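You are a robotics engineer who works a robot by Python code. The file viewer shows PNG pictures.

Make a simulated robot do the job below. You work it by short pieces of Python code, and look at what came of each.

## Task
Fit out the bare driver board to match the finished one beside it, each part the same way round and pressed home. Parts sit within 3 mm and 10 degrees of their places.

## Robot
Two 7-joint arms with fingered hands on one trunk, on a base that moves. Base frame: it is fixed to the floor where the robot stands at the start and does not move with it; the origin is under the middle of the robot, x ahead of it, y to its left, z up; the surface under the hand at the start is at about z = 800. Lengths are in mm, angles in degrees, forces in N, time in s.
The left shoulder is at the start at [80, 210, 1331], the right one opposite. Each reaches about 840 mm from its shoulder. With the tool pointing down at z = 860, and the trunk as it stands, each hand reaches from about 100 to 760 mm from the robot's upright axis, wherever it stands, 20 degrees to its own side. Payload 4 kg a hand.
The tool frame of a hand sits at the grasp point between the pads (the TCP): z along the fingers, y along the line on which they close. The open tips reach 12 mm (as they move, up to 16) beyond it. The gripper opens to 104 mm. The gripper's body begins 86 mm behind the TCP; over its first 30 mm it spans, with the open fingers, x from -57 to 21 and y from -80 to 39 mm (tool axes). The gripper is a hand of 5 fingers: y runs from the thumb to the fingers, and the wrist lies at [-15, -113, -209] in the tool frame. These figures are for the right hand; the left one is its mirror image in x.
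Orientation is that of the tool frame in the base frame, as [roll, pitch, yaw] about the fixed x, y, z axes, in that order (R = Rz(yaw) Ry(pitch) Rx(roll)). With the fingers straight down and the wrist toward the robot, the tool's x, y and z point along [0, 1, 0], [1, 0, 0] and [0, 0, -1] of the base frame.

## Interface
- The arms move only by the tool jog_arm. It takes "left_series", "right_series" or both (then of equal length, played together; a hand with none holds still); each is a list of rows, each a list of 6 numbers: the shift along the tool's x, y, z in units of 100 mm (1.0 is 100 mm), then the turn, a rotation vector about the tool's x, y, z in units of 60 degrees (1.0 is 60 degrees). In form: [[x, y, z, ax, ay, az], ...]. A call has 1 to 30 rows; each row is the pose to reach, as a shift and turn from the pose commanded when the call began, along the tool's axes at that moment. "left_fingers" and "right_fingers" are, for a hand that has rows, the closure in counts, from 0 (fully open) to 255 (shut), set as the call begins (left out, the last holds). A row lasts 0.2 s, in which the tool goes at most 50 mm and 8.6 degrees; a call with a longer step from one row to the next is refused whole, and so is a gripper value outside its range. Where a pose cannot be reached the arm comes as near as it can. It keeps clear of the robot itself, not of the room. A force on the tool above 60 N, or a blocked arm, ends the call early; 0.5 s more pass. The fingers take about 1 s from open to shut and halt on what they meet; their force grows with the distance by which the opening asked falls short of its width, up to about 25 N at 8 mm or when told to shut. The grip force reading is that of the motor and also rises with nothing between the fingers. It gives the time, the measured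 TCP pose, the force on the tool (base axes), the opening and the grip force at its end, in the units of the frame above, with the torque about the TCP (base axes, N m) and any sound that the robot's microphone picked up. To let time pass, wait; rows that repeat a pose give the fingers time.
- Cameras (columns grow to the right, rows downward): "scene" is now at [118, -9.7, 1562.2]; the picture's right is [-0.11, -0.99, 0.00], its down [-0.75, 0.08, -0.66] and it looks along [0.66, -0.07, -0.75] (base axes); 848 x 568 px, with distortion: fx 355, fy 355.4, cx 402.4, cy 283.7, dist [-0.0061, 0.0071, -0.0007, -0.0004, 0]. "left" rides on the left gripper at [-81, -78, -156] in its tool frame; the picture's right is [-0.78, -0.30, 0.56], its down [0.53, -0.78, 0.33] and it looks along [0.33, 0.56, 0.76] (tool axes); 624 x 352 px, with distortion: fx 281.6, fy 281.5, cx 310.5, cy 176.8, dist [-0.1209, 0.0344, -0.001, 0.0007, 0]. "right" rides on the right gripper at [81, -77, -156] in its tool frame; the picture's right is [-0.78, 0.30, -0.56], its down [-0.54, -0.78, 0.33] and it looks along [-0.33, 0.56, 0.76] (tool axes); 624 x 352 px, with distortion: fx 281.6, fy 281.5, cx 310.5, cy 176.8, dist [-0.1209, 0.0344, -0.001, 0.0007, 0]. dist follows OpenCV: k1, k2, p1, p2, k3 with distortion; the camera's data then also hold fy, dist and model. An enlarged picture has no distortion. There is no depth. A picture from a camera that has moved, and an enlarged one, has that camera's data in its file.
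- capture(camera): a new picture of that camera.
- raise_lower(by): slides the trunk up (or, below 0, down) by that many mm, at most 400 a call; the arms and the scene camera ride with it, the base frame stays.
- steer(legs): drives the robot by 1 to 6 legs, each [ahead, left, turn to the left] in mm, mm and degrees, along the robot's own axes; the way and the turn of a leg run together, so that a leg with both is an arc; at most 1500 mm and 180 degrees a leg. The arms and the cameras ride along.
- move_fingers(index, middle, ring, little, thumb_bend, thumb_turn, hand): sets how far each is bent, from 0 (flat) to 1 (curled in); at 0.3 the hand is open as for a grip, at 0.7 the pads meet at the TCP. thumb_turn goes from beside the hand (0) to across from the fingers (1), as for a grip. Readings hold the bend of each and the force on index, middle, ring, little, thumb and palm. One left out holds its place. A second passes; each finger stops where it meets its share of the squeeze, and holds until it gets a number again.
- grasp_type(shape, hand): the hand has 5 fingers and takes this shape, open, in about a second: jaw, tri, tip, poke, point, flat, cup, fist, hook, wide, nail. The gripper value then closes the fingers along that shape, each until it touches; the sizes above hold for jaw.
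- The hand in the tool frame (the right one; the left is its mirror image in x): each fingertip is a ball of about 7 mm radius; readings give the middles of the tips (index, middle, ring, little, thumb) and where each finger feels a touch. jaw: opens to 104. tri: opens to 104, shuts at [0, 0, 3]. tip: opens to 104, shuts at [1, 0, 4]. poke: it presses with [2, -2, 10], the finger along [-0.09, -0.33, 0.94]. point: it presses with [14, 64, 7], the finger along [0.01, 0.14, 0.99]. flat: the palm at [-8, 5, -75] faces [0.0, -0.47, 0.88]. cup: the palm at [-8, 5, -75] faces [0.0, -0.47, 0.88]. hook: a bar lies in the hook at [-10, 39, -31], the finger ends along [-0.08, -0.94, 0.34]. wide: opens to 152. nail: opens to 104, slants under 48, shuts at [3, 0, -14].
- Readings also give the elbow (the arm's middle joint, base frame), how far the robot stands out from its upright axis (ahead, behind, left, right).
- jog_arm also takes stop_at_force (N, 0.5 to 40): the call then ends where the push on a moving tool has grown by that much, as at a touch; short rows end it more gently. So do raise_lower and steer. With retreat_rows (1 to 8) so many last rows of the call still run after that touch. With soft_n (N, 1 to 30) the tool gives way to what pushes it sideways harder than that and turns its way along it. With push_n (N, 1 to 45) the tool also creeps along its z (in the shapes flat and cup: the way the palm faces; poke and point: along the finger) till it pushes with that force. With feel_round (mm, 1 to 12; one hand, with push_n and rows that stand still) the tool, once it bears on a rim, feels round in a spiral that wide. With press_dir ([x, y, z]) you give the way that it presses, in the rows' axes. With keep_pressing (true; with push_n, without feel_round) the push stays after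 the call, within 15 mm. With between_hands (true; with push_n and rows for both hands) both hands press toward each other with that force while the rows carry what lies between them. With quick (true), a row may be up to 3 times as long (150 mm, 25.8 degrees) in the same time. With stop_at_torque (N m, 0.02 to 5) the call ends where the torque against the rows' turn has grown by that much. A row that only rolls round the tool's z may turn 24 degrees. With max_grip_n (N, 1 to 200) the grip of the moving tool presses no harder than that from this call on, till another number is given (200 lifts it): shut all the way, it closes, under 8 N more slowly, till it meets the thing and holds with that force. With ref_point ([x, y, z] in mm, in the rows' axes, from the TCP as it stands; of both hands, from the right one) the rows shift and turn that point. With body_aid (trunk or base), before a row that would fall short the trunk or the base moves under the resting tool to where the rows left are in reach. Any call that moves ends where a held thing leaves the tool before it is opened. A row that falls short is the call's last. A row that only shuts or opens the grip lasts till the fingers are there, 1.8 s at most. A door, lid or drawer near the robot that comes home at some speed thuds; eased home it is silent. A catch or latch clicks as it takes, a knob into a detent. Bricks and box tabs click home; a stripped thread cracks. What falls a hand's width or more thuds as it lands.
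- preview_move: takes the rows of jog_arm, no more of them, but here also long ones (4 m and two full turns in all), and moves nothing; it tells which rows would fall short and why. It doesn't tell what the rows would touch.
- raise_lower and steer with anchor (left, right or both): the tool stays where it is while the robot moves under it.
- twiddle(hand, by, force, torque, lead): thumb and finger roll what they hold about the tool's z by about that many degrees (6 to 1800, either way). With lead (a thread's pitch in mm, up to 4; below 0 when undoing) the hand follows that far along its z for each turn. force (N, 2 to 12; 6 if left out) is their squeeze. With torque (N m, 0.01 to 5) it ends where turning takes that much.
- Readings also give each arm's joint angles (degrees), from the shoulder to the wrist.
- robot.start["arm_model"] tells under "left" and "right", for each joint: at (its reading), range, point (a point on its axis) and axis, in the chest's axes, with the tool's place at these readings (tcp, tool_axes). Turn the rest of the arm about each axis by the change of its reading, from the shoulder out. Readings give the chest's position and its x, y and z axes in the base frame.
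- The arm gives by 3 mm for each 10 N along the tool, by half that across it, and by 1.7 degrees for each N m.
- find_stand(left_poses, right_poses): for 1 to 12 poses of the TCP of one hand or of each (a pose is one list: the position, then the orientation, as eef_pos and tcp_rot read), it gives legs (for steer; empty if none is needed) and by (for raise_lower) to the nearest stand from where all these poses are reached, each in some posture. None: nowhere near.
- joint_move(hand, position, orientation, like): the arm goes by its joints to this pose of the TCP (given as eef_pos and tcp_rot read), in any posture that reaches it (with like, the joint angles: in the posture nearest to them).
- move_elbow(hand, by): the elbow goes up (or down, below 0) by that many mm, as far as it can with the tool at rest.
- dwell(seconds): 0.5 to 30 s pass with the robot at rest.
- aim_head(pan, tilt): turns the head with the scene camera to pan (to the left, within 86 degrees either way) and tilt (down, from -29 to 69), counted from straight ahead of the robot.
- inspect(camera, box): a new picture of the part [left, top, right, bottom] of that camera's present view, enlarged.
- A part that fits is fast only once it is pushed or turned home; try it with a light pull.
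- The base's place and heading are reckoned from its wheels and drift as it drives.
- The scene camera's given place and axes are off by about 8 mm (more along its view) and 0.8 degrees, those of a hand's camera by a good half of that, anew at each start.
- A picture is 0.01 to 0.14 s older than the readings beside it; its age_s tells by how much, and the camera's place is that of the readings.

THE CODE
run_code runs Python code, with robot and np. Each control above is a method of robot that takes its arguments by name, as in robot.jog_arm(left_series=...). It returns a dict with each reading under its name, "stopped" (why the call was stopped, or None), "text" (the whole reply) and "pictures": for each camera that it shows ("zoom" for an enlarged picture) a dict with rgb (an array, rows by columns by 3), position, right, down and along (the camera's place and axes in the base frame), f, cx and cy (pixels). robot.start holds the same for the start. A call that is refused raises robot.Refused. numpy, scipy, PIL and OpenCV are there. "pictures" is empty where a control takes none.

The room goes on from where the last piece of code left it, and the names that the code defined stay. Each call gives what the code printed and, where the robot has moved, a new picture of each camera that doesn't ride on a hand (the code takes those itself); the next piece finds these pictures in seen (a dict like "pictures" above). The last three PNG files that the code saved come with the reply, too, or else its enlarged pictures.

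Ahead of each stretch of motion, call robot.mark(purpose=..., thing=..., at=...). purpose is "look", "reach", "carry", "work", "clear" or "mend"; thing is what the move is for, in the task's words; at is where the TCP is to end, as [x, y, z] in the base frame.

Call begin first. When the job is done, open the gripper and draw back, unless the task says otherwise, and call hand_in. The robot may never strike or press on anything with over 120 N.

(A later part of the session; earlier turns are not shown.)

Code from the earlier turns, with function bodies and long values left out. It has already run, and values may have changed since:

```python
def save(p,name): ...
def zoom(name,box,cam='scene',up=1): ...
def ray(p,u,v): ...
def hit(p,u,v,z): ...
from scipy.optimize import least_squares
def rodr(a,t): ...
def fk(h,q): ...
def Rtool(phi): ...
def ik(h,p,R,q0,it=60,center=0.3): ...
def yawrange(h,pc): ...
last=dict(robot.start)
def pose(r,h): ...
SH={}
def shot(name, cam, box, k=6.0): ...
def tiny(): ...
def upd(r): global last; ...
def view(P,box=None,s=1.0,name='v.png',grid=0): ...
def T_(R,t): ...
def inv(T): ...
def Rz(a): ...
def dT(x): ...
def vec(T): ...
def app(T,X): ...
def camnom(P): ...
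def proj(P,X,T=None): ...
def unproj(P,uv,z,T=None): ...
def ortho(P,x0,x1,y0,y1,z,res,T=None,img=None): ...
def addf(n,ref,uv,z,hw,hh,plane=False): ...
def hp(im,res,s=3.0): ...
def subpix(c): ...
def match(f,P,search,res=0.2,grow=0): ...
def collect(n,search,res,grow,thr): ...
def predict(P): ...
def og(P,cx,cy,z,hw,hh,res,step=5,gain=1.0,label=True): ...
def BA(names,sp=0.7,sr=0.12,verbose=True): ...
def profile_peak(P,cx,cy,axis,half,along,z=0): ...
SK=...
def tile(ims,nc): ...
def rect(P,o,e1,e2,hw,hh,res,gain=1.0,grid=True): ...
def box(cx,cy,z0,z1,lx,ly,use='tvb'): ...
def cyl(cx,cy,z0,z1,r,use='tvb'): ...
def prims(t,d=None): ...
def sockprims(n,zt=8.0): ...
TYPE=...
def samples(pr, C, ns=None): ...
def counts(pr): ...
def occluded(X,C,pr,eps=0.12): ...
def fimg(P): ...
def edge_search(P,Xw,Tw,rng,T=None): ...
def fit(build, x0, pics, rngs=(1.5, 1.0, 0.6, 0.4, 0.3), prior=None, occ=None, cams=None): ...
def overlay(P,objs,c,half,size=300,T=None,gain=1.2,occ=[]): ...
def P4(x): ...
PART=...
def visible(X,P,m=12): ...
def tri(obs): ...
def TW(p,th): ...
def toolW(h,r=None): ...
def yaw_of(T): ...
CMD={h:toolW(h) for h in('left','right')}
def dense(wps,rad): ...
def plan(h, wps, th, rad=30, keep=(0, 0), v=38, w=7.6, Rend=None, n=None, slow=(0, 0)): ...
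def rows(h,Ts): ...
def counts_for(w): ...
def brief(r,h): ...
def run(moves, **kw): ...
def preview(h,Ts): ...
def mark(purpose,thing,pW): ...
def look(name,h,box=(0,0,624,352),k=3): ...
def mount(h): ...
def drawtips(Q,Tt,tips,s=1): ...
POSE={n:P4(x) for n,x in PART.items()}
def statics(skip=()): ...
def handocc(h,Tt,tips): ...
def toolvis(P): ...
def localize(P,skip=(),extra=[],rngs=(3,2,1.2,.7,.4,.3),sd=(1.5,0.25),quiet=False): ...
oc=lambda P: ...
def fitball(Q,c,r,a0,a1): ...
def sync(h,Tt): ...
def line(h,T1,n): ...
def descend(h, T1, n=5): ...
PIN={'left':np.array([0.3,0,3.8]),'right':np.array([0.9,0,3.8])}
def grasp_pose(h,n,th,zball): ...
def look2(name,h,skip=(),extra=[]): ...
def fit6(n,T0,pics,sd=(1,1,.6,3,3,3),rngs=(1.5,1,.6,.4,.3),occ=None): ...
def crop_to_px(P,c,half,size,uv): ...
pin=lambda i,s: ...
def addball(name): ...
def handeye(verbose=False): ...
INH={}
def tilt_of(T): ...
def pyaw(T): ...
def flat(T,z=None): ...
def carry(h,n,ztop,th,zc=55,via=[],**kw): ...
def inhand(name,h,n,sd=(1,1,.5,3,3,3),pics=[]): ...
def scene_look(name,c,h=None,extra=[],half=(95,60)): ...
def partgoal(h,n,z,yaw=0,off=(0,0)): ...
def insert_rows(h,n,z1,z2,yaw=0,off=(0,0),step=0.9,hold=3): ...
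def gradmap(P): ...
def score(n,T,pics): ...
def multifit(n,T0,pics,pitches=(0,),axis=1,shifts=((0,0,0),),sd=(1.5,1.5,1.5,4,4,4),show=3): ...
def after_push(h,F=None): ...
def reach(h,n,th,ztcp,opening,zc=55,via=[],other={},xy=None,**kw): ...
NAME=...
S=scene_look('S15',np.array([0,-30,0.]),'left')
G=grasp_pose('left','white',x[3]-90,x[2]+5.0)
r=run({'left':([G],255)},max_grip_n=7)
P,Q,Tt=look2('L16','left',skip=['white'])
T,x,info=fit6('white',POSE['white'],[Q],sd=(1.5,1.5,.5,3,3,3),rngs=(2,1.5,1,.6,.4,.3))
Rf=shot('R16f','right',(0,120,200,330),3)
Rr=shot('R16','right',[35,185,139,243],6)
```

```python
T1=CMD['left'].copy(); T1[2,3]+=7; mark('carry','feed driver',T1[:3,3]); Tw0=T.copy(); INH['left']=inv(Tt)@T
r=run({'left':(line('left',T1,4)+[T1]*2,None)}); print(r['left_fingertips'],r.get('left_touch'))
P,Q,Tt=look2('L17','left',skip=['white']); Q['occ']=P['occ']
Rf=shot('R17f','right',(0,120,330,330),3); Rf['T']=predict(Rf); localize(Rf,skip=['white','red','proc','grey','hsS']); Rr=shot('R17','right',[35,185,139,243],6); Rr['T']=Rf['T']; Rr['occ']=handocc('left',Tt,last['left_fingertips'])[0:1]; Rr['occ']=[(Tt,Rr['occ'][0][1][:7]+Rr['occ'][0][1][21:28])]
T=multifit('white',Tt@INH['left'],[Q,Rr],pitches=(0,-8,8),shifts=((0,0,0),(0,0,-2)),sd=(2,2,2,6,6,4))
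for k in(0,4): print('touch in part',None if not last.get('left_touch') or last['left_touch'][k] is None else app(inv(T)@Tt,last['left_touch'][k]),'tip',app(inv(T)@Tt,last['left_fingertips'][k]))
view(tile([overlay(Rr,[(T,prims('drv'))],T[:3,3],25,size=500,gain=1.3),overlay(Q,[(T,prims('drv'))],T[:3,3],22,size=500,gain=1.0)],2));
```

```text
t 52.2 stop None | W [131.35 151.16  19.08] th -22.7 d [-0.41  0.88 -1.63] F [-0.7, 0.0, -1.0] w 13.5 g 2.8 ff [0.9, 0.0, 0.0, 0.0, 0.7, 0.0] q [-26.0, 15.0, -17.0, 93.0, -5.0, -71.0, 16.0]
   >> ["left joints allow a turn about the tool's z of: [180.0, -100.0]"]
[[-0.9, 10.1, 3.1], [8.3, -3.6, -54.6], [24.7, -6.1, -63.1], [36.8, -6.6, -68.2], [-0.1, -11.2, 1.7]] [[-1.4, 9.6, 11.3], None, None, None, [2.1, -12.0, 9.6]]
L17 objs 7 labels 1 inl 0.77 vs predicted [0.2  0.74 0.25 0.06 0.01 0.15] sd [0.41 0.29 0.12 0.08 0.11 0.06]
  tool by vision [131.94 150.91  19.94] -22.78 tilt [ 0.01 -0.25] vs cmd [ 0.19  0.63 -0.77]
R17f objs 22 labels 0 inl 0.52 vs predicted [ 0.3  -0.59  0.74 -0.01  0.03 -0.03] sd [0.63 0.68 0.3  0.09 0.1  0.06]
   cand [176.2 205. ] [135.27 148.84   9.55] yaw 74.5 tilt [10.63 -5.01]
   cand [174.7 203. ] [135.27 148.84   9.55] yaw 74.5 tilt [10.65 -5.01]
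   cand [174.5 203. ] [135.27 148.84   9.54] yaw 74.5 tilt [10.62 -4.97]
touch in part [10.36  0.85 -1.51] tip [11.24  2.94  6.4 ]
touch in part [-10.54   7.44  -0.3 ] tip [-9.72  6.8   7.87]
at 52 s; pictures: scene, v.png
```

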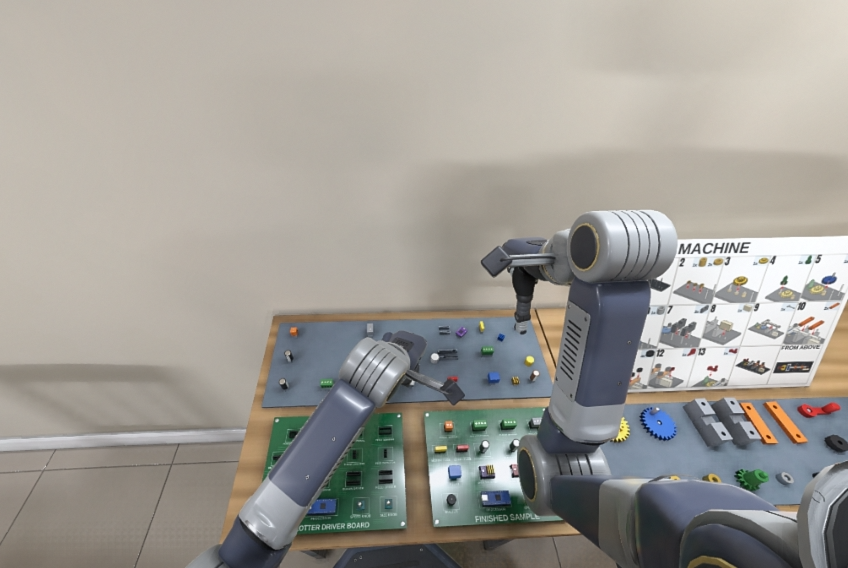

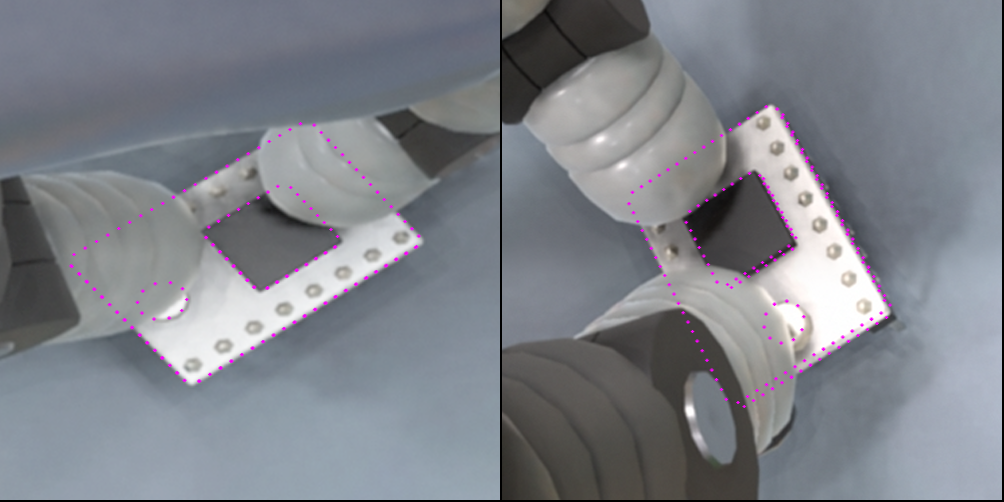

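```python
T1=CMD['left'].copy(); T1[2,3]-=4.8; mark('mend','feed driver',T1[:3,3])
r=run({'left':(line('left',T1,3)+[T1],None)})
r=run({'left':([T1]*3,counts_for(33))})
P,Q,Tt=look2('L18','left',skip=['white']); Q['occ']=P['occ']
def refit_flat(n,Q,z,guess,spread=(0,),yaws=(0,)):
    out=[]
    for dx in spread:
        for dy in spread:
            for da in yaws:
                x,info=fit(lambda x:[(P4([x[0],x[1],z,x[2]]),prims(TYPE[n]))],np.array(guess,float)+[dx,dy,da],[Q],rngs=(2,1.3,.8,.5,.3),occ=lambda P:P['occ']); X=np.array([x[0],x[1],z,x[2]]); out.append((score(n,P4(X),[Q]),X))
    out.sort(key=lambda o:-o[0][0]); print(' refit',n,out[0]); PART[n]=out[0][1]; POSE[n]=P4(PART[n]); return PART[n]
x=refit_flat('white',Q,5.2,[134.5,149,74],spread=(-1,1))
view(overlay(Q,[(P4(x),prims('drv'))],x[:3],25,size=450,occ=Q['occ']));
```

```text
t 53.4 stop None | W [131.42 152.67  15.18] th -22.7 d [-0.33  2.39 -0.73] F [0.5, -0.1, 1.6] w 12.1 g 3.2 ff [1.2, 0.0, 0.0, 0.1, 1.6, 0.0] q [-26.0, 14.0, -17.0, 92.0, -6.0, -70.0, 16.0]
   >> ["left joints allow a turn about the tool's z of: [180.0, -100.0]"]
t 54.8 stop None | W [132.66 151.07  14.38] th -22.7 d [ 0.91  0.79 -1.53] F [-0.5, -0.5, -0.4] w 33.2 g 0.0 ff [0.0, 0.0, 0.1, 0.0, 0.0, 0.0] q [-26.0, 14.0, -17.0, 92.0, -6.0, -70.0, 16.0]
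   >> ["left joints allow a turn about the tool's z of: [180.0, -100.0]"]
L18 objs 6 labels 1 inl 0.81 vs predicted [ 0.63 -0.09  0.04 -0.05  0.02  0.04] sd [0.41 0.32 0.15 0.09 0.12 0.06]
  tool by vision [132.19 150.87  14.51] -22.78 tilt [ 0.04 -0.25] vs cmd [ 0.44  0.59 -1.4 ]
 refit white ((np.float64(159.0228026868752), np.int64(172)), array([136.  , 150.02,   5.2 ,  74.87]))
at 55 s; pictures: scene, v.png
```

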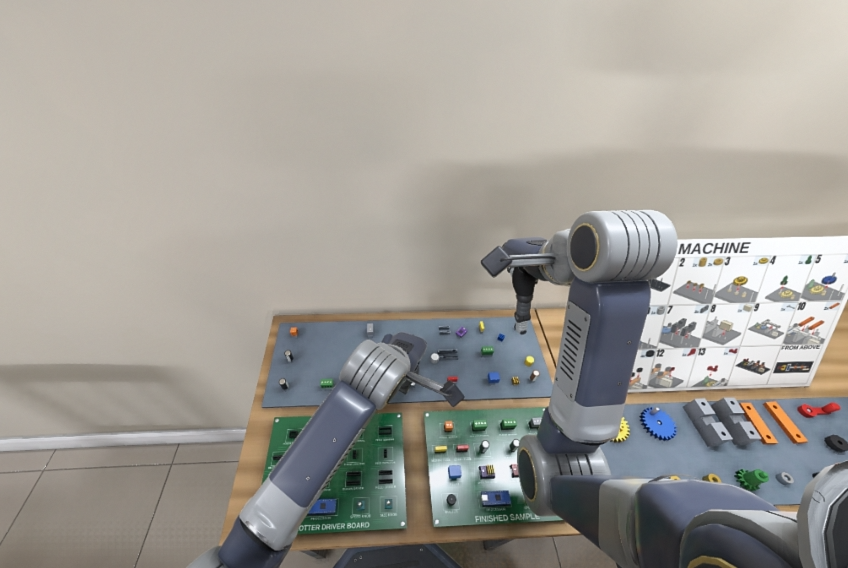

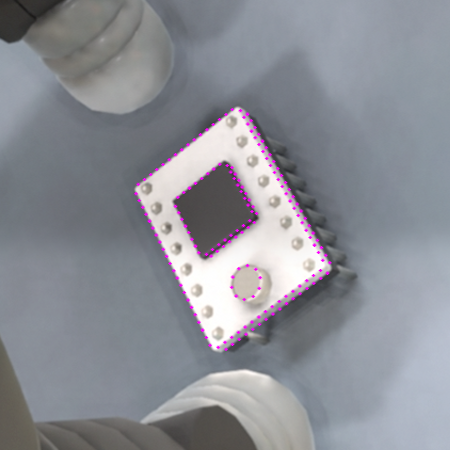

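```python
sync('left',Tt); G=grasp_pose('left','white',x[3]-90,4.6); mark('mend','feed driver',G[:3,3])
r=run({'left':(descend('left',G,4)+[G]*2,None)})
P,Q,Tt=look2('L19','left'); print(addball('L19'),last['left_fingertips']); print('pinch centre in part',app(inv(POSE['white'])@Tt,PIN['left'])); tiny()
```

```text
t 56.1 stop None | W [134.21 151.8    8.58] th -15.4 d [-1.35  1.15  0.48] F [0.1, 0.5, 0.2] w 33.2 g 0.1 ff [0.0, 0.0, 0.1, 0.0, 0.0, 0.0] q [-28.0, 15.0, -17.0, 90.0, -12.0, -71.0, 27.0]
   >> ["left joints allow a turn about the tool's z of: [190.0, -90.0]"]
L19 objs 8 labels 1 inl 0.81 vs predicted [0.11 0.2  0.46 0.1  0.07 0.14] sd [0.39 0.39 0.13 0.11 0.12 0.09]
  tool by vision [134.79 150.77   8.15] -15.35 tilt [0.05 0.07] vs cmd [-0.77  0.12  0.05]
(array([-0.29, 24.  ,  4.06]), np.float64(6.850275905473049)) [[0.1, 23.3, 4.3], [8.0, -3.6, -47.6], [25.9, -6.1, -55.6], [36.0, -8.5, -62.0], [0.0, -23.6, 2.9]]
pinch centre in part [-0.09  0.77 -0.56]
at 56 s; pictures: scene, t.png
```

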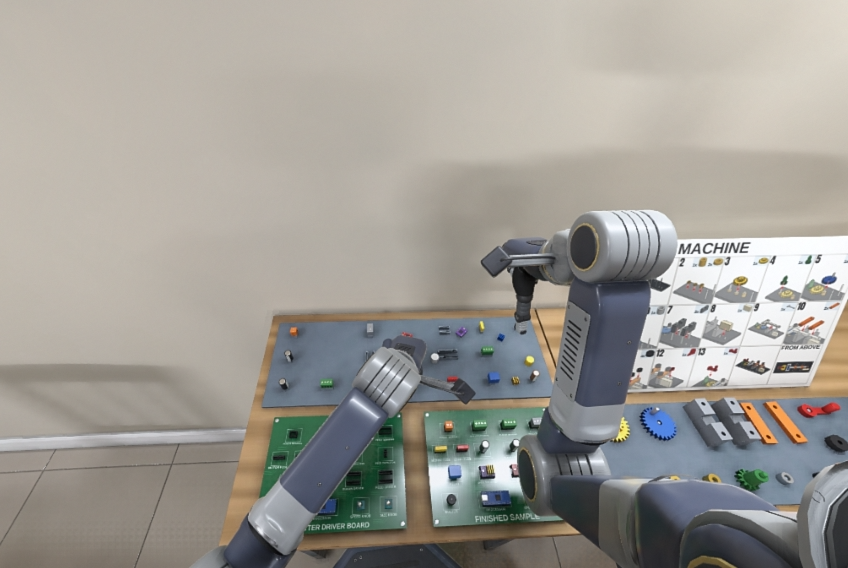

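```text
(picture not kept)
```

```python
def touches(h,T,Tt):
    tc=last.get(h+'_touch') or [None]*5
    for k in(0,4): print('   touch in part',None if tc[k] is None else app(inv(T)@Tt,tc[k]),'tip',app(inv(T)@Tt,last[h+'_fingertips'][k]))
r=run({'left':([G],255)},max_grip_n=6)
P,Q,Tt=look2('L20','left',skip=['white']); Q['occ']=P['occ']
T,x,info=fit6('white',POSE['white'],[Q],sd=(1.5,1.5,.4,3,3,3),rngs=(2,1.5,1,.6,.4,.3)); print('moved',x,info); touches('left',T,Tt)
view(overlay(Q,[(T,prims('drv'))],T[:3,3],25,size=450,occ=Q['occ']));
```

```text
t 57.6 stop None | W [134.21 151.8    8.68] th -15.4 d [-1.35  1.15  0.58] F [0.5, 0.3, -0.3] w 16.0 g 6.1 ff [6.1, 0.0, 0.0, 0.0, 6.1, 0.0] q [-28.0, 15.0, -17.0, 90.0, -12.0, -71.0, 27.0]
   >> ["left joints allow a turn about the tool's z of: [190.0, -90.0]"]
L20 objs 7 labels 1 inl 0.83 vs predicted [0.12 0.16 0.43 0.08 0.05 0.16] sd [0.41 0.47 0.17 0.12 0.13 0.12]
  tool by vision [134.8  150.77   8.29] -15.36 tilt [0.03 0.07] vs cmd [-0.76  0.11  0.19]
moved [-1.18 -0.02 -0.04 -0.11  0.6  -0.33] {'sd': array([0.19, 0.18, 0.37, 0.6 , 0.74, 0.42]), 'inl': 0.9995457943343116, 'n': 127.74203926324844}
   touch in part [10.3   1.01 -1.25] tip [15.2   1.12 -1.09]
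   touch in part [-11.22   1.87   0.7 ] tip [-16.61   0.56  -0.47]
at 58 s; pictures: scene, v.png
```

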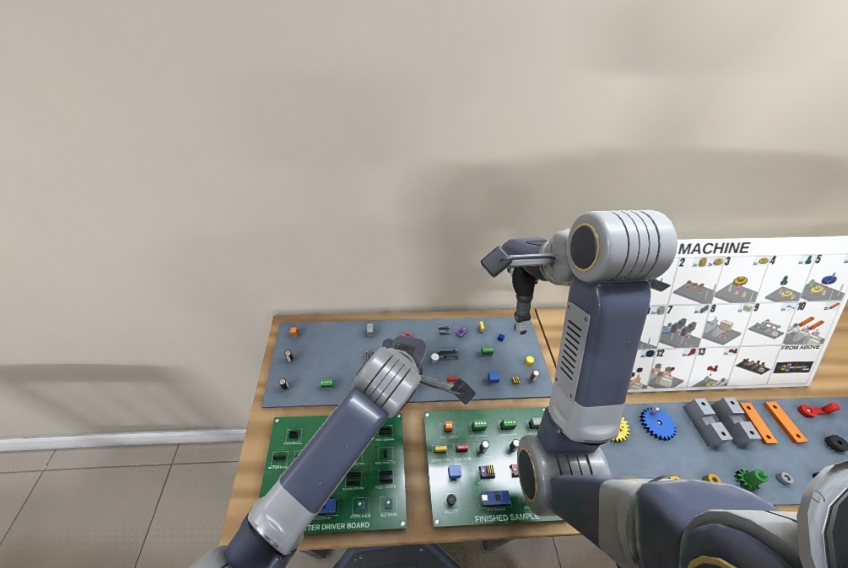

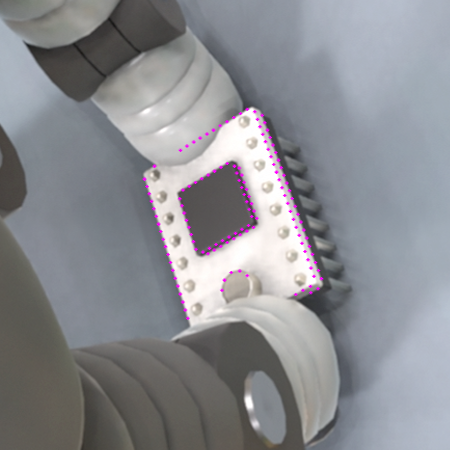

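```python
def go_carry(h,n,ztop,th,hold=3,other={},**kw):
    Ts=carry(h,n,ztop,th,**kw); pv=preview(h,Ts)
    if not pv.startswith('every row'): print(pv); raise RuntimeError('not in reach')
    mark('carry',NAME[n],Ts[-1][:3,3]); r=run({h:((Ts+[Ts[-1]]*hold)[:30],None),**other}); return r
def finger_occ(h,Tt): 
    S_=handocc(h,Tt,last[h+'_fingertips'])[0][1]; return [(Tt,S_[:14]+S_[21:35])]
def measure(name,h,n,scene=True,sd=(1,1,.7,4,4,3),multi=False):
    P,Q,Tt,T=inhand(name,h,n,sd=sd); pics=[Q]; S=None
    if scene:
        S=scene_look('S'+name,np.array([np.clip(T[0,3],-30,40),np.clip(T[1,3],-10,10),0.]),h,extra=[(T,prims(TYPE[n]))]); S['occ']=finger_occ(h,Tt)
        T2,x,info=fit6(n,T,[Q,S],rngs=(1,.6,.5,.4,.3),sd=(1,1,1,3,3,3)); sc=score(n,T2,[S]); print('  stereo',T2[:3,3],'off',T2[:2,3]-SK[n],'yaw %.1f'%pyaw(T2),'tilt',tilt_of(T2),'scene score',np.round(sc))
        if sc[0]>0.3*sc[1]: T=T2
    ims=[overlay(Q,[(T,prims(TYPE[n]))],T[:3,3]-[0,0,7],22,size=450,occ=Q['occ'])]+([overlay(S,[(T,prims(TYPE[n]))],T[:3,3]-[0,0,5],22,size=450,occ=S['occ'])] if scene else [])
    view(tile(ims,len(ims))); touches(h,T,Tt); return P,Q,Tt,T
INH['left']=inv(Tt)@flat(T,5.2); POSE['white']=None
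r=go_carry('left','white',22.5,-90)
P,Q,Tt,T=measure('L21','left','white')
```

```text
t 61.4 stop None | W [ 83.66 -16.16  24.4 ] th -90.0 d [-1.92  0.44 -1.19] F [-0.2, -0.2, 0.5] w 16.3 g 5.5 ff [6.0, 0.1, 0.0, 0.0, 6.0, 0.0] q [-14.0, -4.0, -12.0, 112.0, 34.0, -93.0, -63.0]
   >> ["left joints allow a turn about the tool's z of: [190.0, -120.0]"]
L21 objs 9 labels 8 inl 0.84 vs predicted [-0.58  0.41  0.84 -0.03  0.01 -0.01] sd [0.37 0.25 0.12 0.07 0.1  0.05]
  tool by vision [ 84.56 -17.03  25.  ] -89.96 tilt [ 0.16 -0.02] vs cmd [-1.02 -0.43 -0.59]
  in-hand change [-0.24 -0.02 -0.03 -0.17  0.13 -0.19] sd [0.27 0.28 0.57 0.76 0.79 0.44] inl 0.86 n 117
  part W [ 82.74 -18.45  21.88] off socket [-1.26 -0.45] yaw -0.2 tilt [0.05 0.18]
SL21 objs 8 labels 10 inl 0.88 vs predicted [-0.01  0.02 -0.09  0.01 -0.01 -0.01] sd [0.86 0.98 0.53 0.1  0.06 0.04]
  stereo [ 82.66 -18.53  22.04] off [-1.34 -0.53] yaw -0.1 tilt [0.14 0.15] scene score [ 58. 135.]
   touch in part [10.71  1.43 -1.69] tip [15.51  1.24 -1.37]
   touch in part [-11.49   1.66  -0.71] tip [-17.     1.83   0.76]
at 61 s; pictures: scene, v.png
```

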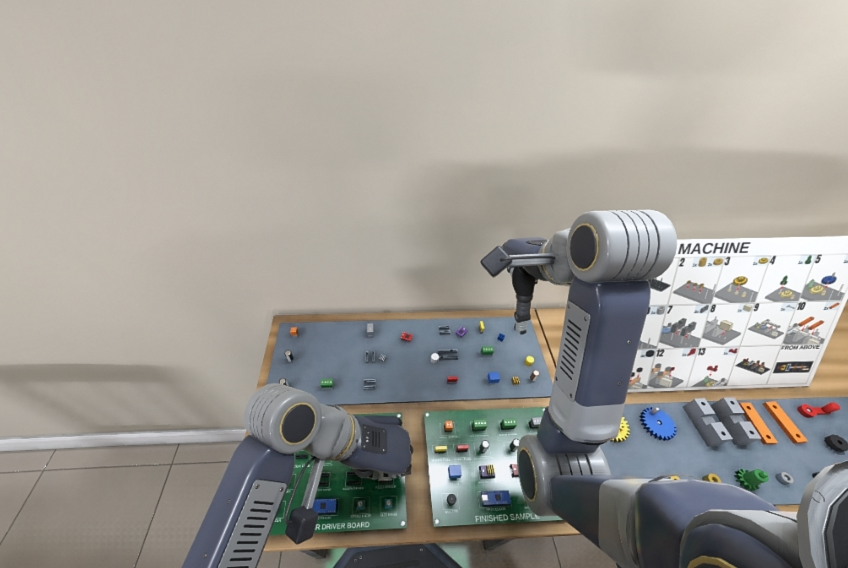

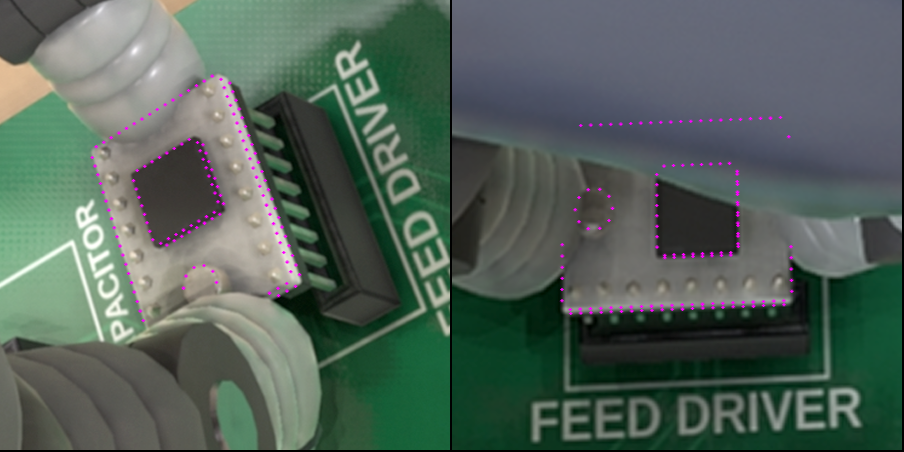

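```python
def align(h,n,Tt,T,z,yaw=0,off=(0,0),level=True):
    sync(h,Tt); INH[h]=inv(Tt)@T; A=partgoal(h,n,z,yaw,off); mark('carry',NAME[n],A[:3,3])
    return run({h:(descend(h,A,3)+[A]*2,None)})
r=align('left','white',Tt,T,20.4)
P,Q,Tt,T=measure('L22','left','white')
```

```text
t 62.6 stop None | W [ 85.77 -16.18  23.5 ] th -90.0 d [-0.12  0.33  0.13] F [-0.1, -0.5, 0.1] w 16.5 g 6.9 ff [5.8, 0.1, 0.0, 0.0, 6.4, 0.0] q [-14.0, -4.0, -12.0, 112.0, 33.0, -92.0, -63.0]
   >> ["left joints allow a turn about the tool's z of: [190.0, -120.0]"]
L22 objs 8 labels 7 inl 0.83 vs predicted [-1.83 -0.22 -0.41  0.08  0.11  0.09] sd [0.4  0.28 0.12 0.08 0.1  0.06]
  tool by vision [ 85.69 -15.89  23.2 ] -89.97 tilt [0.21 0.45] vs cmd [-0.2   0.62 -0.16]
  in-hand change [ 0.03 -0.06  0.07 -2.62 -0.15 -0.04] sd [0.28 0.29 0.58 0.7  0.75 0.45] inl 0.90 n 122
  part W [ 83.82 -17.42  20.3 ] off socket [-0.18  0.58] yaw -0.2 tilt [-0.05  2.3 ]
SL22 objs 8 labels 7 inl 0.84 vs predicted [-0.19  0.12 -0.12  0.01  0.01 -0.01] sd [1.09 1.03 0.57 0.1  0.08 0.05]
  stereo [ 83.78 -17.48  20.4 ] off [-0.22  0.52] yaw -0.0 tilt [0.02 2.34] scene score [ 57. 135.]
   touch in part [11.72  2.45 -0.56] tip [15.53  1.4  -1.49]
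   touch in part [-11.08   2.39   0.25] tip [-16.98   1.96   0.71]
at 63 s; pictures: scene, v.png
```

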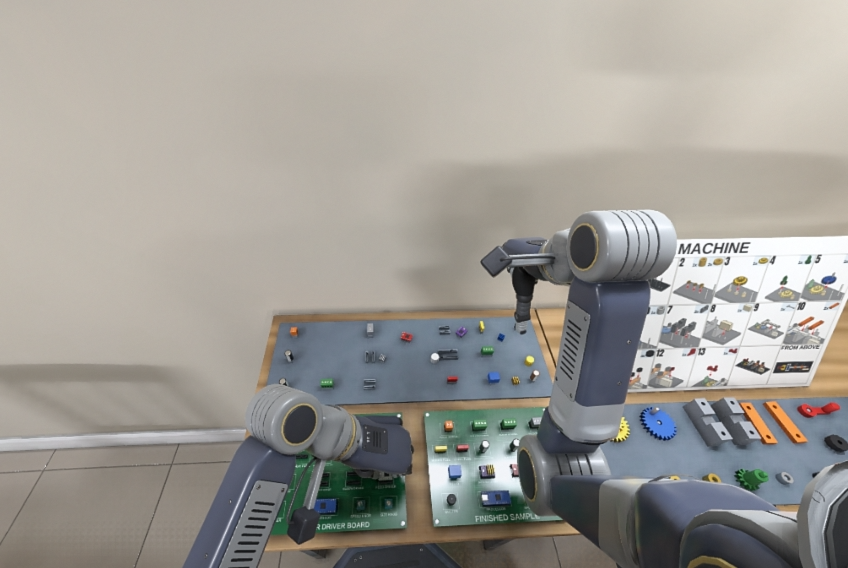

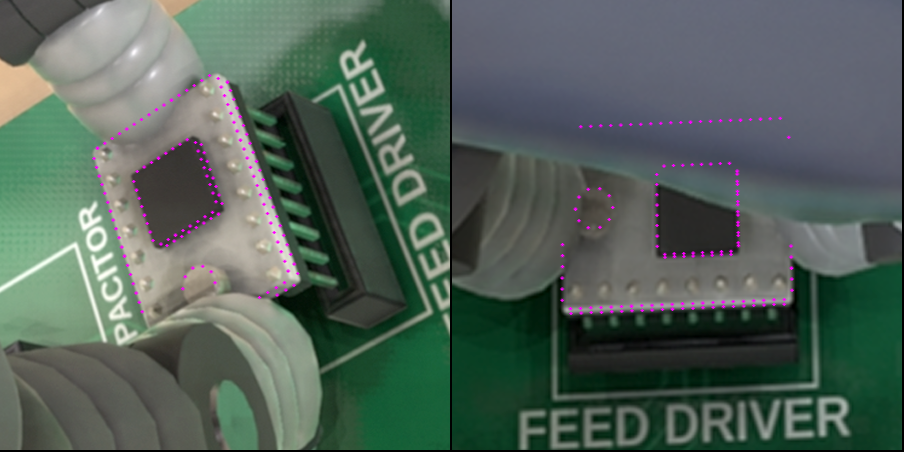

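```python
def push_down(h,n,dz,dxy=(0,0),step=1.5,hold=2,stop=10,**kw):
    T0=CMD[h].copy(); k=int(np.ceil(dz/step)); Ts=[]
    for i in range(1,k+1):
        T1=T0.copy(); T1[:3,3]+=[dxy[0]*min(1,i/2),dxy[1]*min(1,i/2),-dz*i/k]; Ts.append(T1)
    mark('work',NAME[n],Ts[-1][:3,3]); r=run({h:(Ts+[Ts[-1]]*hold,None)},**(dict(stop_at_force=stop) if stop else {}),**kw); print('   mean F',r.get(h+'_mean force')); return r
INH['left']=inv(Tt)@T
r=push_down('left','white',7.5,(0.2,-0.4))
P,Q,Tt,T=measure('L23','left','white',sd=(1,1,2,4,4,3))
```

```text
t 64.4 stop None | W [ 87.38 -16.25  18.7 ] th -90.0 d [1.3  0.66 2.84] F [0.0, -1.7, 5.2] w 13.8 g 5.0 ff [2.1, 0.0, 0.1, 0.1, 4.3, 0.0] q [-14.0, -5.0, -12.0, 111.0, 33.0, -91.0, -64.0]
   >> ["left joints allow a turn about the tool's z of: [190.0, -120.0]"]
   mean F [-0.18, -1.46, 5.05]
L23 objs 8 labels 6 inl 0.82 vs predicted [-1.41  1.04 -0.05  0.02  0.06  0.07] sd [0.42 0.29 0.14 0.08 0.11 0.06]
  tool by vision [ 87.4  -16.54  18.02] -90.00 tilt [0.26 0.5 ] vs cmd [1.31 0.37 2.16]
  in-hand change [ 0.16 -0.07 -0.22 -4.92  0.69  1.84] sd [0.59 0.61 1.11 1.59 2.27 1.29] inl 0.71 n 45
  part W [ 85.65 -18.21  15.  ] off socket [ 1.65 -0.21] yaw 1.7 tilt [0.58 7.21]
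SL23 objs 9 labels 8 inl 0.86 vs predicted [-0.14  0.04 -0.19  0.01  0.01 -0.01] sd [0.87 1.01 0.54 0.1  0.06 0.04]
  stereo [ 85.62 -18.57  15.07] off [ 1.62 -0.57] yaw 0.9 tilt [1.72 8.69] scene score [18. 72.]
   touch in part [ 9.89  4.07 -6.23] tip [ 9.91 -1.11  1.45]
   touch in part [-8.51  5.37 -4.29] tip [-8.33  1.03  1.59]
at 64 s; pictures: scene, v.png
```

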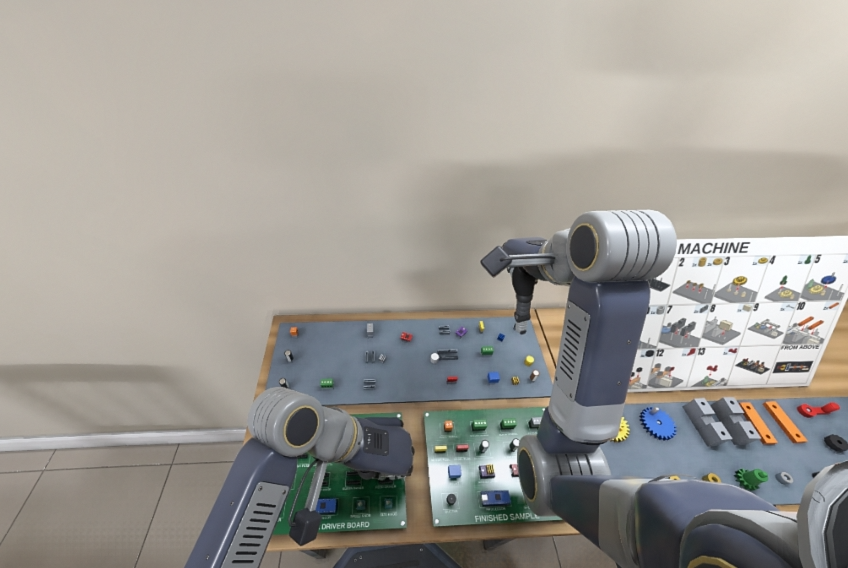

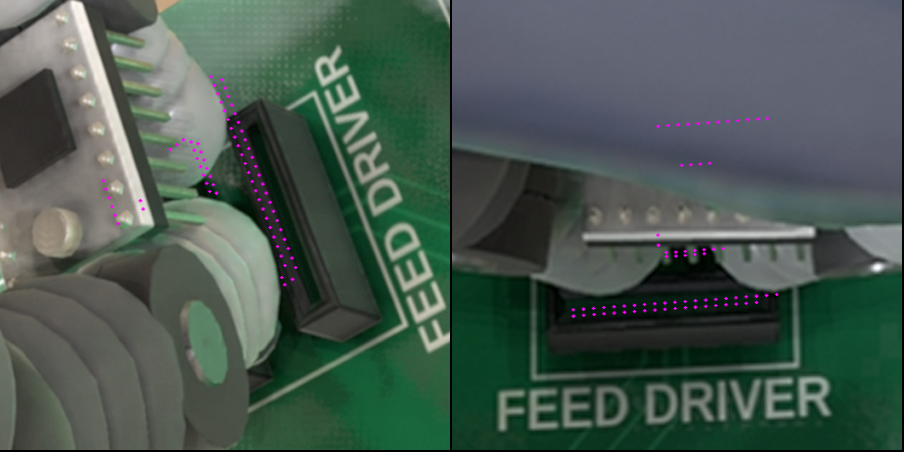

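```python
Q=shot('L23b','left',[250,170,354,280],6); Q['T']=P['T']; Q['occ']=[(Tt,handocc('left',Tt,last['left_fingertips'])[0][1][24:42])]
S=SH['SL23']; S['occ']=[(P4([84,-18,30,0]),[box(0,18,20,22,60,40)])]
T=multifit('white',P4([85,-16,28,0]),[Q,S],pitches=(0,-10,-20),axis=0,shifts=((0,0,0),(0,0,3),(0,0,-3),(0,2,0)),sd=(2,2,3,8,8,5))
touches('left',T,Tt); print(last['text'][:700])
view(tile([overlay(Q,[(T,prims('drv'))],T[:3,3]-[0,0,7],25,size=600,gain=1.6),overlay(S,[(T,prims('drv'))],T[:3,3]-[0,0,7],25,size=600,gain=1.6)],2));
```

```text
cand [ 92.9 229. ] [ 85.55 -16.09  31.89] yaw -2.6 tilt [ -4.89 -11.82]
   cand [ 91.7 228. ] [ 85.91 -15.92  31.42] yaw -2.9 tilt [-4.88  7.7 ]
   cand [ 82.7 235. ] [ 85.33 -16.79  33.06] yaw -2.8 tilt [-3.83 19.61]
   touch in part [  7.85  -3.3  -24.25] tip [  8.94  -5.64 -15.35]
   touch in part [-10.37  -2.42 -20.91] tip [ -9.35  -4.55 -13.99]
time: 64.4
left_eef_pos: [609.5, 23.8, 830.8]
left_tcp_rot: [179.7, -0.5, -4.9]
left_force: [0.0, -1.7, 5.2]
left_mean force: [-0.18, -1.46, 5.05]
left_wrist_torque: [0.0, 0.0, 0.04]
left_gripper_width: 13.8
left_gripper_force: 5.0
left_shape: tip
left_bend: [0.7, 0.99, 1.0, 1.0, 0.65, 1.0]
left_finger forces: [2.1, 0.0, 0.1, 0.1, 4.3, 0.0]
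left_fingertips: [[-2.3, 8.2, 1.6], [9.2, -2.8, -57.7], [25.4, -4.5, -62.5], [35.6, -6.6, -68.5], [-0.7, -10.1, 1.4]]
left_touch: [[1.8, 7.9, 9.9], -, -, -, [2.8, -10.5, 7.8]]
left_joint angles: [-14.3, -4.6, -11.9, 111.3, 33.2, -90.7, -63.6]
left_elbow: [377.2, 260.6, 936.4]
right_eef_pos: [793.6, -189.3, 1023.6]
right_tcp_rot: [-179.8, 0.0, 89.7]
right_
at 64 s; pictures: v.png
```

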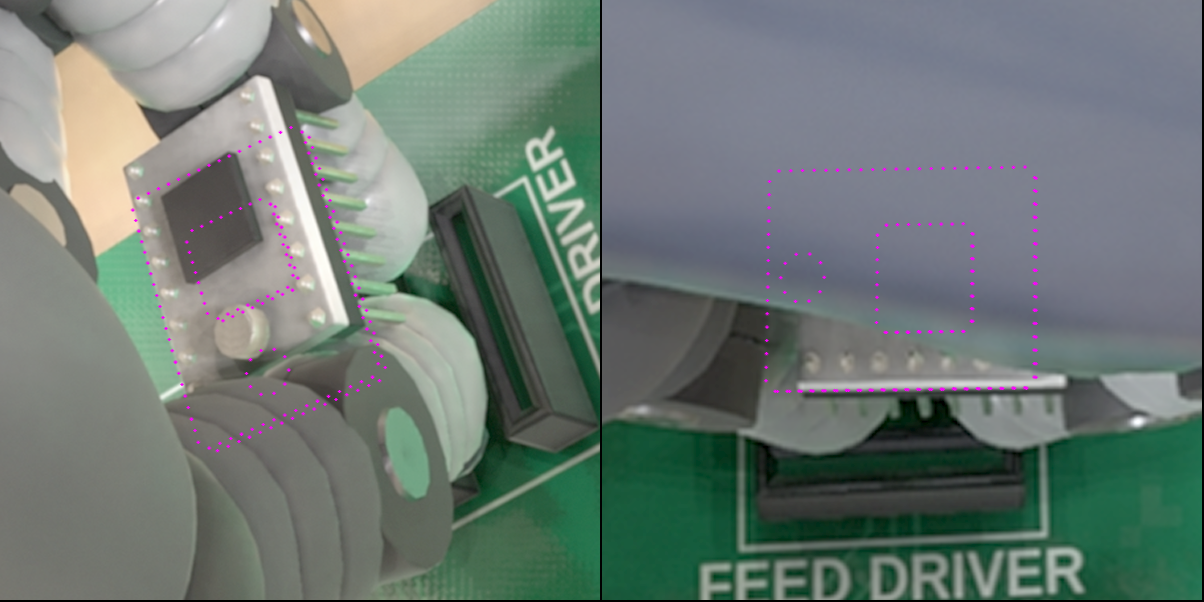

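```python
c0=T[:3,3]-[0,0,7]
ob=[(Q,crop_to_px(Q,c0,25,600,uv),X) for uv,X in [((259,75),(11,-8,0)),((123,166),(11,8,0)),((339,330),(-11,-8,0)),((238,333),(-7.9,0.1,2)),((231,152),(6,-3.9,1)),((162,195),(6,3.9,1)),((186,280),(-1.9,3.9,1))]]
ob+=[(S,crop_to_px(S,c0,25,600,(u-602,v)),X) for (u,v),X in [((800,381),(-11,-8,0)),((1066,375),(11,-8,0))]]
T0=P4([88,-16,33,0]); s=least_squares(lambda x:np.concatenate([proj(P_,app(T0@dT(x),X))-uv for P_,uv,X in ob]),np.zeros(6)); T=T0@dT(s.x); print(s.x,np.abs(s.fun).max())
T,x,info=fit6('white',T,[Q,S],rngs=(.6,.4,.3)); print(T[:3,3],pyaw(T),tilt_of(T),info); touches('left',T,Tt)
print('pin tips',app(T,[[9,6.5,-10.8],[9,-6.5,-10.8],[-9,6.5,-10.8],[-9,-6.5,-10.8]])); print('tips W',app(Tt,last['left_fingertips'][0]),app(Tt,last['left_fingertips'][4]))
view(tile([overlay(Q,[(T,prims('drv'))],T[:3,3]-[0,0,7],25,size=450,gain=1.6),overlay(S,[(T,prims('drv'))],T[:3,3]-[0,0,7],25,size=450,gain=1.6)],2));
```

```text
[ 0.64 -0.41  1.41 -5.18 -5.65 -3.68] 2.42950041637215
[ 88.27 -16.79  35.37] -2.339347887086343 [-3.13  6.8 ] {'sd': array([0.08, 0.1 , 0.16, 0.48, 0.53, 0.38]), 'inl': 0.9238391709862713, 'n': 170.84579509157484}
   touch in part [  5.34   5.61 -27.1 ] tip [  6.27   0.52 -19.41]
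   touch in part [-12.94   5.47 -23.97] tip [-12.04   1.22 -18.1 ]
pin tips [[ 98.14 -11.99  24.45]
 [ 97.53 -24.88  25.96]
 [ 80.19 -11.25  23.37]
 [ 79.57 -24.15  24.88]]
tips W [ 95.61 -18.83  16.44] [ 77.31 -17.23  16.57]
at 64 s; pictures: v.png
```

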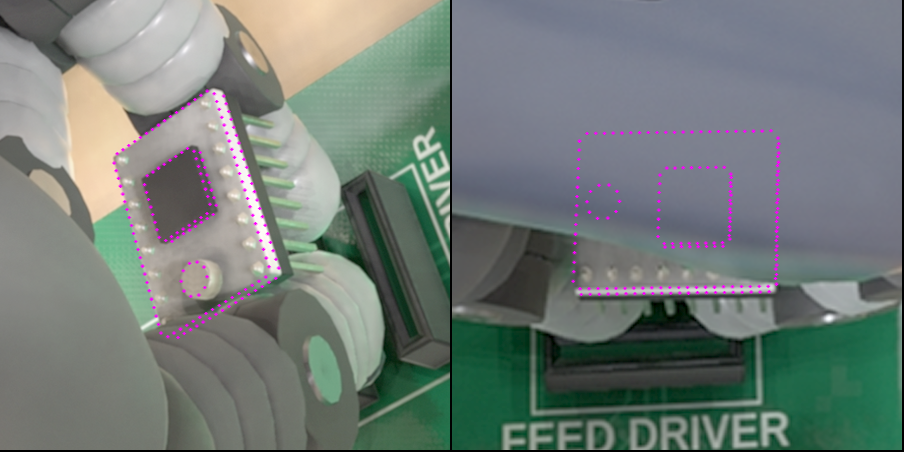

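```python
A=CMD['left'].copy(); A[2,3]=20.8; B=A.copy(); B[0,3]-=1.6; mark('mend','feed driver',B[:3,3])
r=run({'left':(line('left',A,2)+[A,B,B,B],counts_for(8))})
def remeasure(name,h,n,Tguess,shifts,pitches=(0,),axis=1,sd=(2,2,3,8,8,5),boxq=None,socc=None):
    P,Q,Tt=look2(name,h,extra=[(Tguess,[box(0,0,-12,4,28,22)])]); Q=shot(name+'b',h,boxq or ([250,170,354,280] if h=='left' else [270,170,374,280]),6); Q['T']=P['T']; Q['occ']=[(Tt,handocc(h,Tt,last[h+'_fingertips'])[0][1][23:42])]
    S=scene_look('S'+name,np.array([np.clip(Tguess[0,3],-30,40),np.clip(Tguess[1,3],-10,10),0.]),h,extra=[(Tguess,prims(TYPE[n]))]); S['occ']=socc or []
    T=multifit(n,Tguess,[Q,S],pitches=pitches,axis=axis,shifts=shifts,sd=sd,show=2); touches(h,T,Tt)
    view(tile([overlay(Q,[(T,prims(TYPE[n]))],T[:3,3]-[0,0,7],25,size=450,gain=1.4),overlay(S,[(T,prims(TYPE[n]))],T[:3,3]-[0,0,7],25,size=450,gain=1.4)],2)); return P,Q,Tt,T
P,Q,Tt,T=remeasure('L24','left','white',T_(T[:3,:3],T[:3,3]+[-2,0,-2]),shifts=((0,0,0),(0,0,-3),(0,0,2.5),(-2,0,0)))
```

```text
t 66.1 stop None | W [ 84.93 -15.75  20.8 ] th -90.0 d [ 0.44  1.16 -0.  ] F [0.6, 0.6, -0.3] w 4.8 g 1.7 ff [1.2, 0.0, 0.0, 0.0, 1.1, 0.0] q [-14.0, -4.0, -12.0, 112.0, 33.0, -92.0, -63.0]
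   >> ["left joints allow a turn about the tool's z of: [190.0, -120.0]"]
L24 objs 8 labels 7 inl 0.84 vs predicted [-0.75 -0.14  0.07  0.02  0.11  0.  ] sd [0.38 0.27 0.12 0.08 0.1  0.05]
  tool by vision [ 85.03 -15.97  21.56] -89.97 tilt [0.21 0.42] vs cmd [0.55 0.94 0.76]
SL24 objs 10 labels 8 inl 0.85 vs predicted [-0.11  0.07 -0.1   0.01  0.01 -0.  ] sd [1.06 1.01 0.57 0.1  0.08 0.05]
   cand [126.5 319. ] [ 84.99 -16.42  37.32] yaw -4.8 tilt [-9.01  8.59]
   cand [ 95. 327.] [ 86.03 -16.61  35.44] yaw -5.1 tilt [-10.08   8.48]
   touch in part [10.39 -1.51 -0.22] tip [  3.09   1.57 -21.38]
   touch in part [-12.2   -1.18  -0.6 ] tip [-14.78   1.46 -16.58]
at 66 s; pictures: scene, v.png
```

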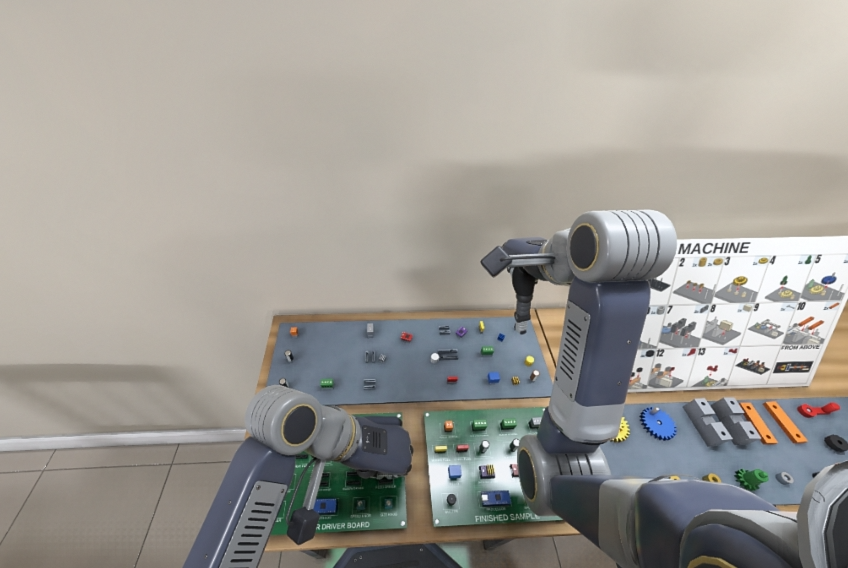

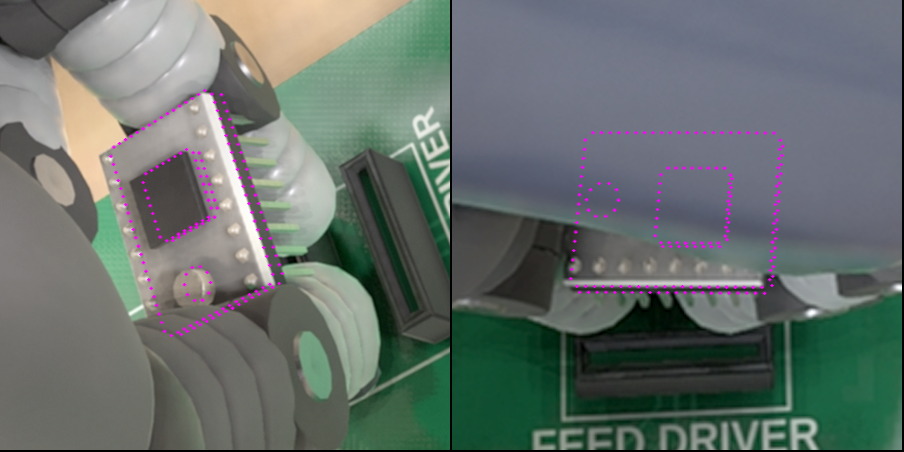

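```python
A=CMD['left'].copy(); A[1,3]-=0.8; mark('mend','feed driver',A[:3,3])
r=run({'left':([A]*3,counts_for(13))}); print(last['left_fingertips'])
P,Q,Tt,T=remeasure('L25','left','white',T_(T[:3,:3],T[:3,3]+[-0.5,-0.8,-4]),shifts=((0,0,0),(0,0,-3),(0,0,3)),pitches=(0,8,-8))
```

```text
t 67.8 stop None | W [ 84.87 -17.36  22.2 ] th -90.0 d [0.38 0.35 1.4 ] F [0.5, -0.5, -0.2] w 12.4 g 3.9 ff [0.2, 0.0, 0.0, 0.0, 0.1, 0.1] q [-14.0, -5.0, -12.0, 112.0, 33.0, -92.0, -63.0]
   >> ["left joints allow a turn about the tool's z of: [190.0, -120.0]"]
[[-0.5, 12.4, 3.2], [8.9, -3.1, -48.1], [24.7, -7.3, -55.4], [35.4, -7.9, -62.6], [-0.3, -11.8, 3.1]]
L25 objs 8 labels 7 inl 0.84 vs predicted [-1.35  0.57  0.99  0.14  0.07  0.01] sd [0.38 0.29 0.12 0.08 0.1  0.06]
  tool by vision [ 84.48 -17.19  21.79] -89.96 tilt [0.14 0.43] vs cmd [-0.01  0.52  0.99]
SL25 objs 10 labels 8 inl 0.85 vs predicted [-0.1   0.06 -0.09  0.01  0.01 -0.  ] sd [1.06 1.01 0.57 0.1  0.08 0.05]
   cand [148.3 292. ] [ 84.75 -16.24  34.42] yaw -1.8 tilt [ 1.39 14.1 ]
   cand [148. 292.] [ 84.75 -16.24  34.41] yaw -1.8 tilt [ 1.39 14.1 ]
   touch in part None tip [ 12.44   2.85 -15.36]
   touch in part None tip [-11.75   2.36 -15.86]
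at 68 s; pictures: scene, v.png
```

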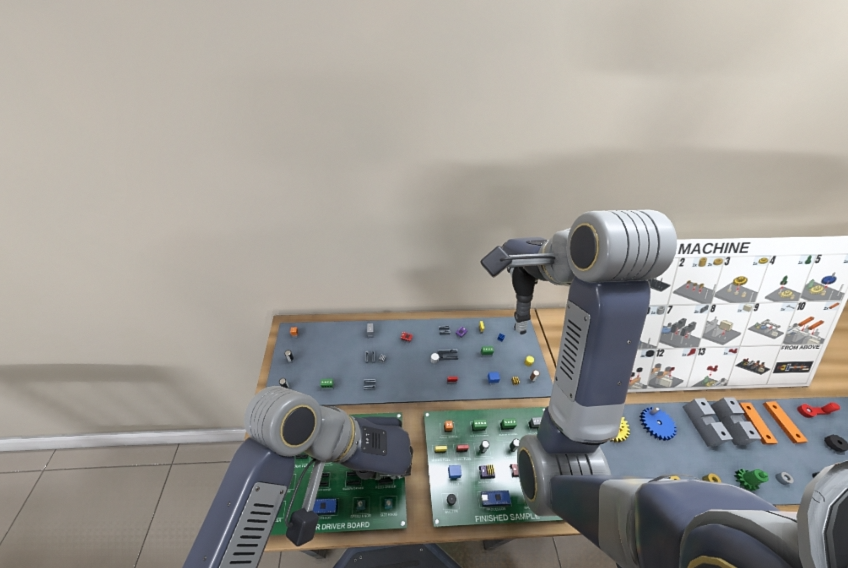

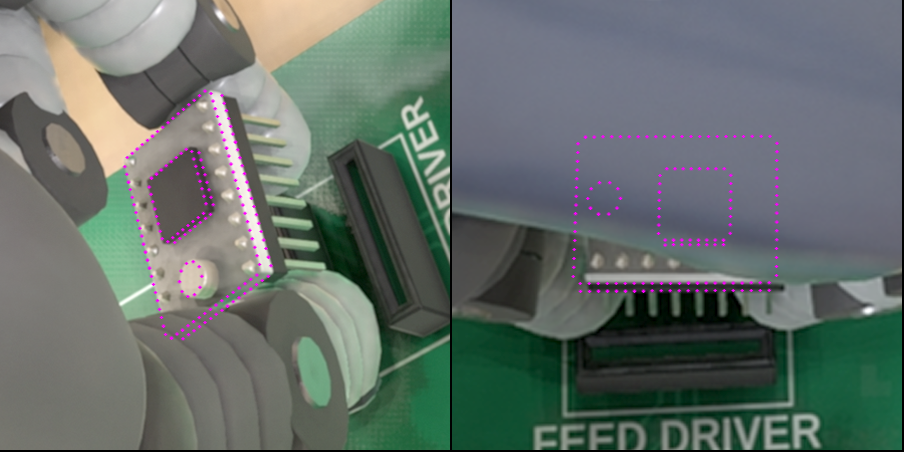

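```python
A=CMD['left'].copy(); B=A.copy(); B[2,3]-=4; B[0,3]-=0.6; mark('mend','feed driver',B[:3,3])
r=run({'left':([A]*2+line('left',B,3)+[B],counts_for(17))}); print(last['left_fingertips'])
P,Q,Tt,T=remeasure('L26','left','white',T_(T[:3,:3],T[:3,3]+[0,0,-7]),shifts=((0,0,0),(0,0,-3),(0,0,3)),pitches=(0,8,-8),axis=0)
```

```text
t 69.1 stop None | W [ 84.46 -17.2   16.9 ] th -89.8 d [0.57 0.51 0.1 ] F [-0.7, 0.8, -0.2] w 16.3 g 0.0 ff [0.0, 0.0, 0.0, 0.1, 0.0, 0.0] q [-14.0, -5.0, -12.0, 112.0, 33.0, -91.0, -64.0]
   >> ["left joints allow a turn about the tool's z of: [190.0, -120.0]"]
[[0.5, 16.3, 3.8], [8.1, -2.8, -47.2], [24.3, -6.9, -54.8], [35.4, -7.9, -62.6], [-0.4, -16.9, 3.6]]
L26 objs 8 labels 7 inl 0.84 vs predicted [-1.45  0.67  0.75 -0.02  0.07  0.06] sd [0.36 0.26 0.11 0.07 0.1  0.05]
  tool by vision [ 83.92 -17.01  17.41] -89.92 tilt [0.21 0.44] vs cmd [0.03 0.7  0.61]
SL26 objs 10 labels 9 inl 0.86 vs predicted [-0.11 -0.05 -0.05  0.    0.01 -0.01] sd [0.86 0.99 0.54 0.1  0.06 0.04]
   cand [ 72. 343.] [ 83.57 -17.58  25.23] yaw 0.4 tilt [10.41  0.91]
   cand [ 69.7 342. ] [ 83.5  -17.43  25.17] yaw 1.0 tilt [9.18 3.37]
   touch in part None tip [18.49  1.14 -8.32]
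   touch in part None tip [-14.17   0.49 -14.3 ]
at 69 s; pictures: scene, v.png
```

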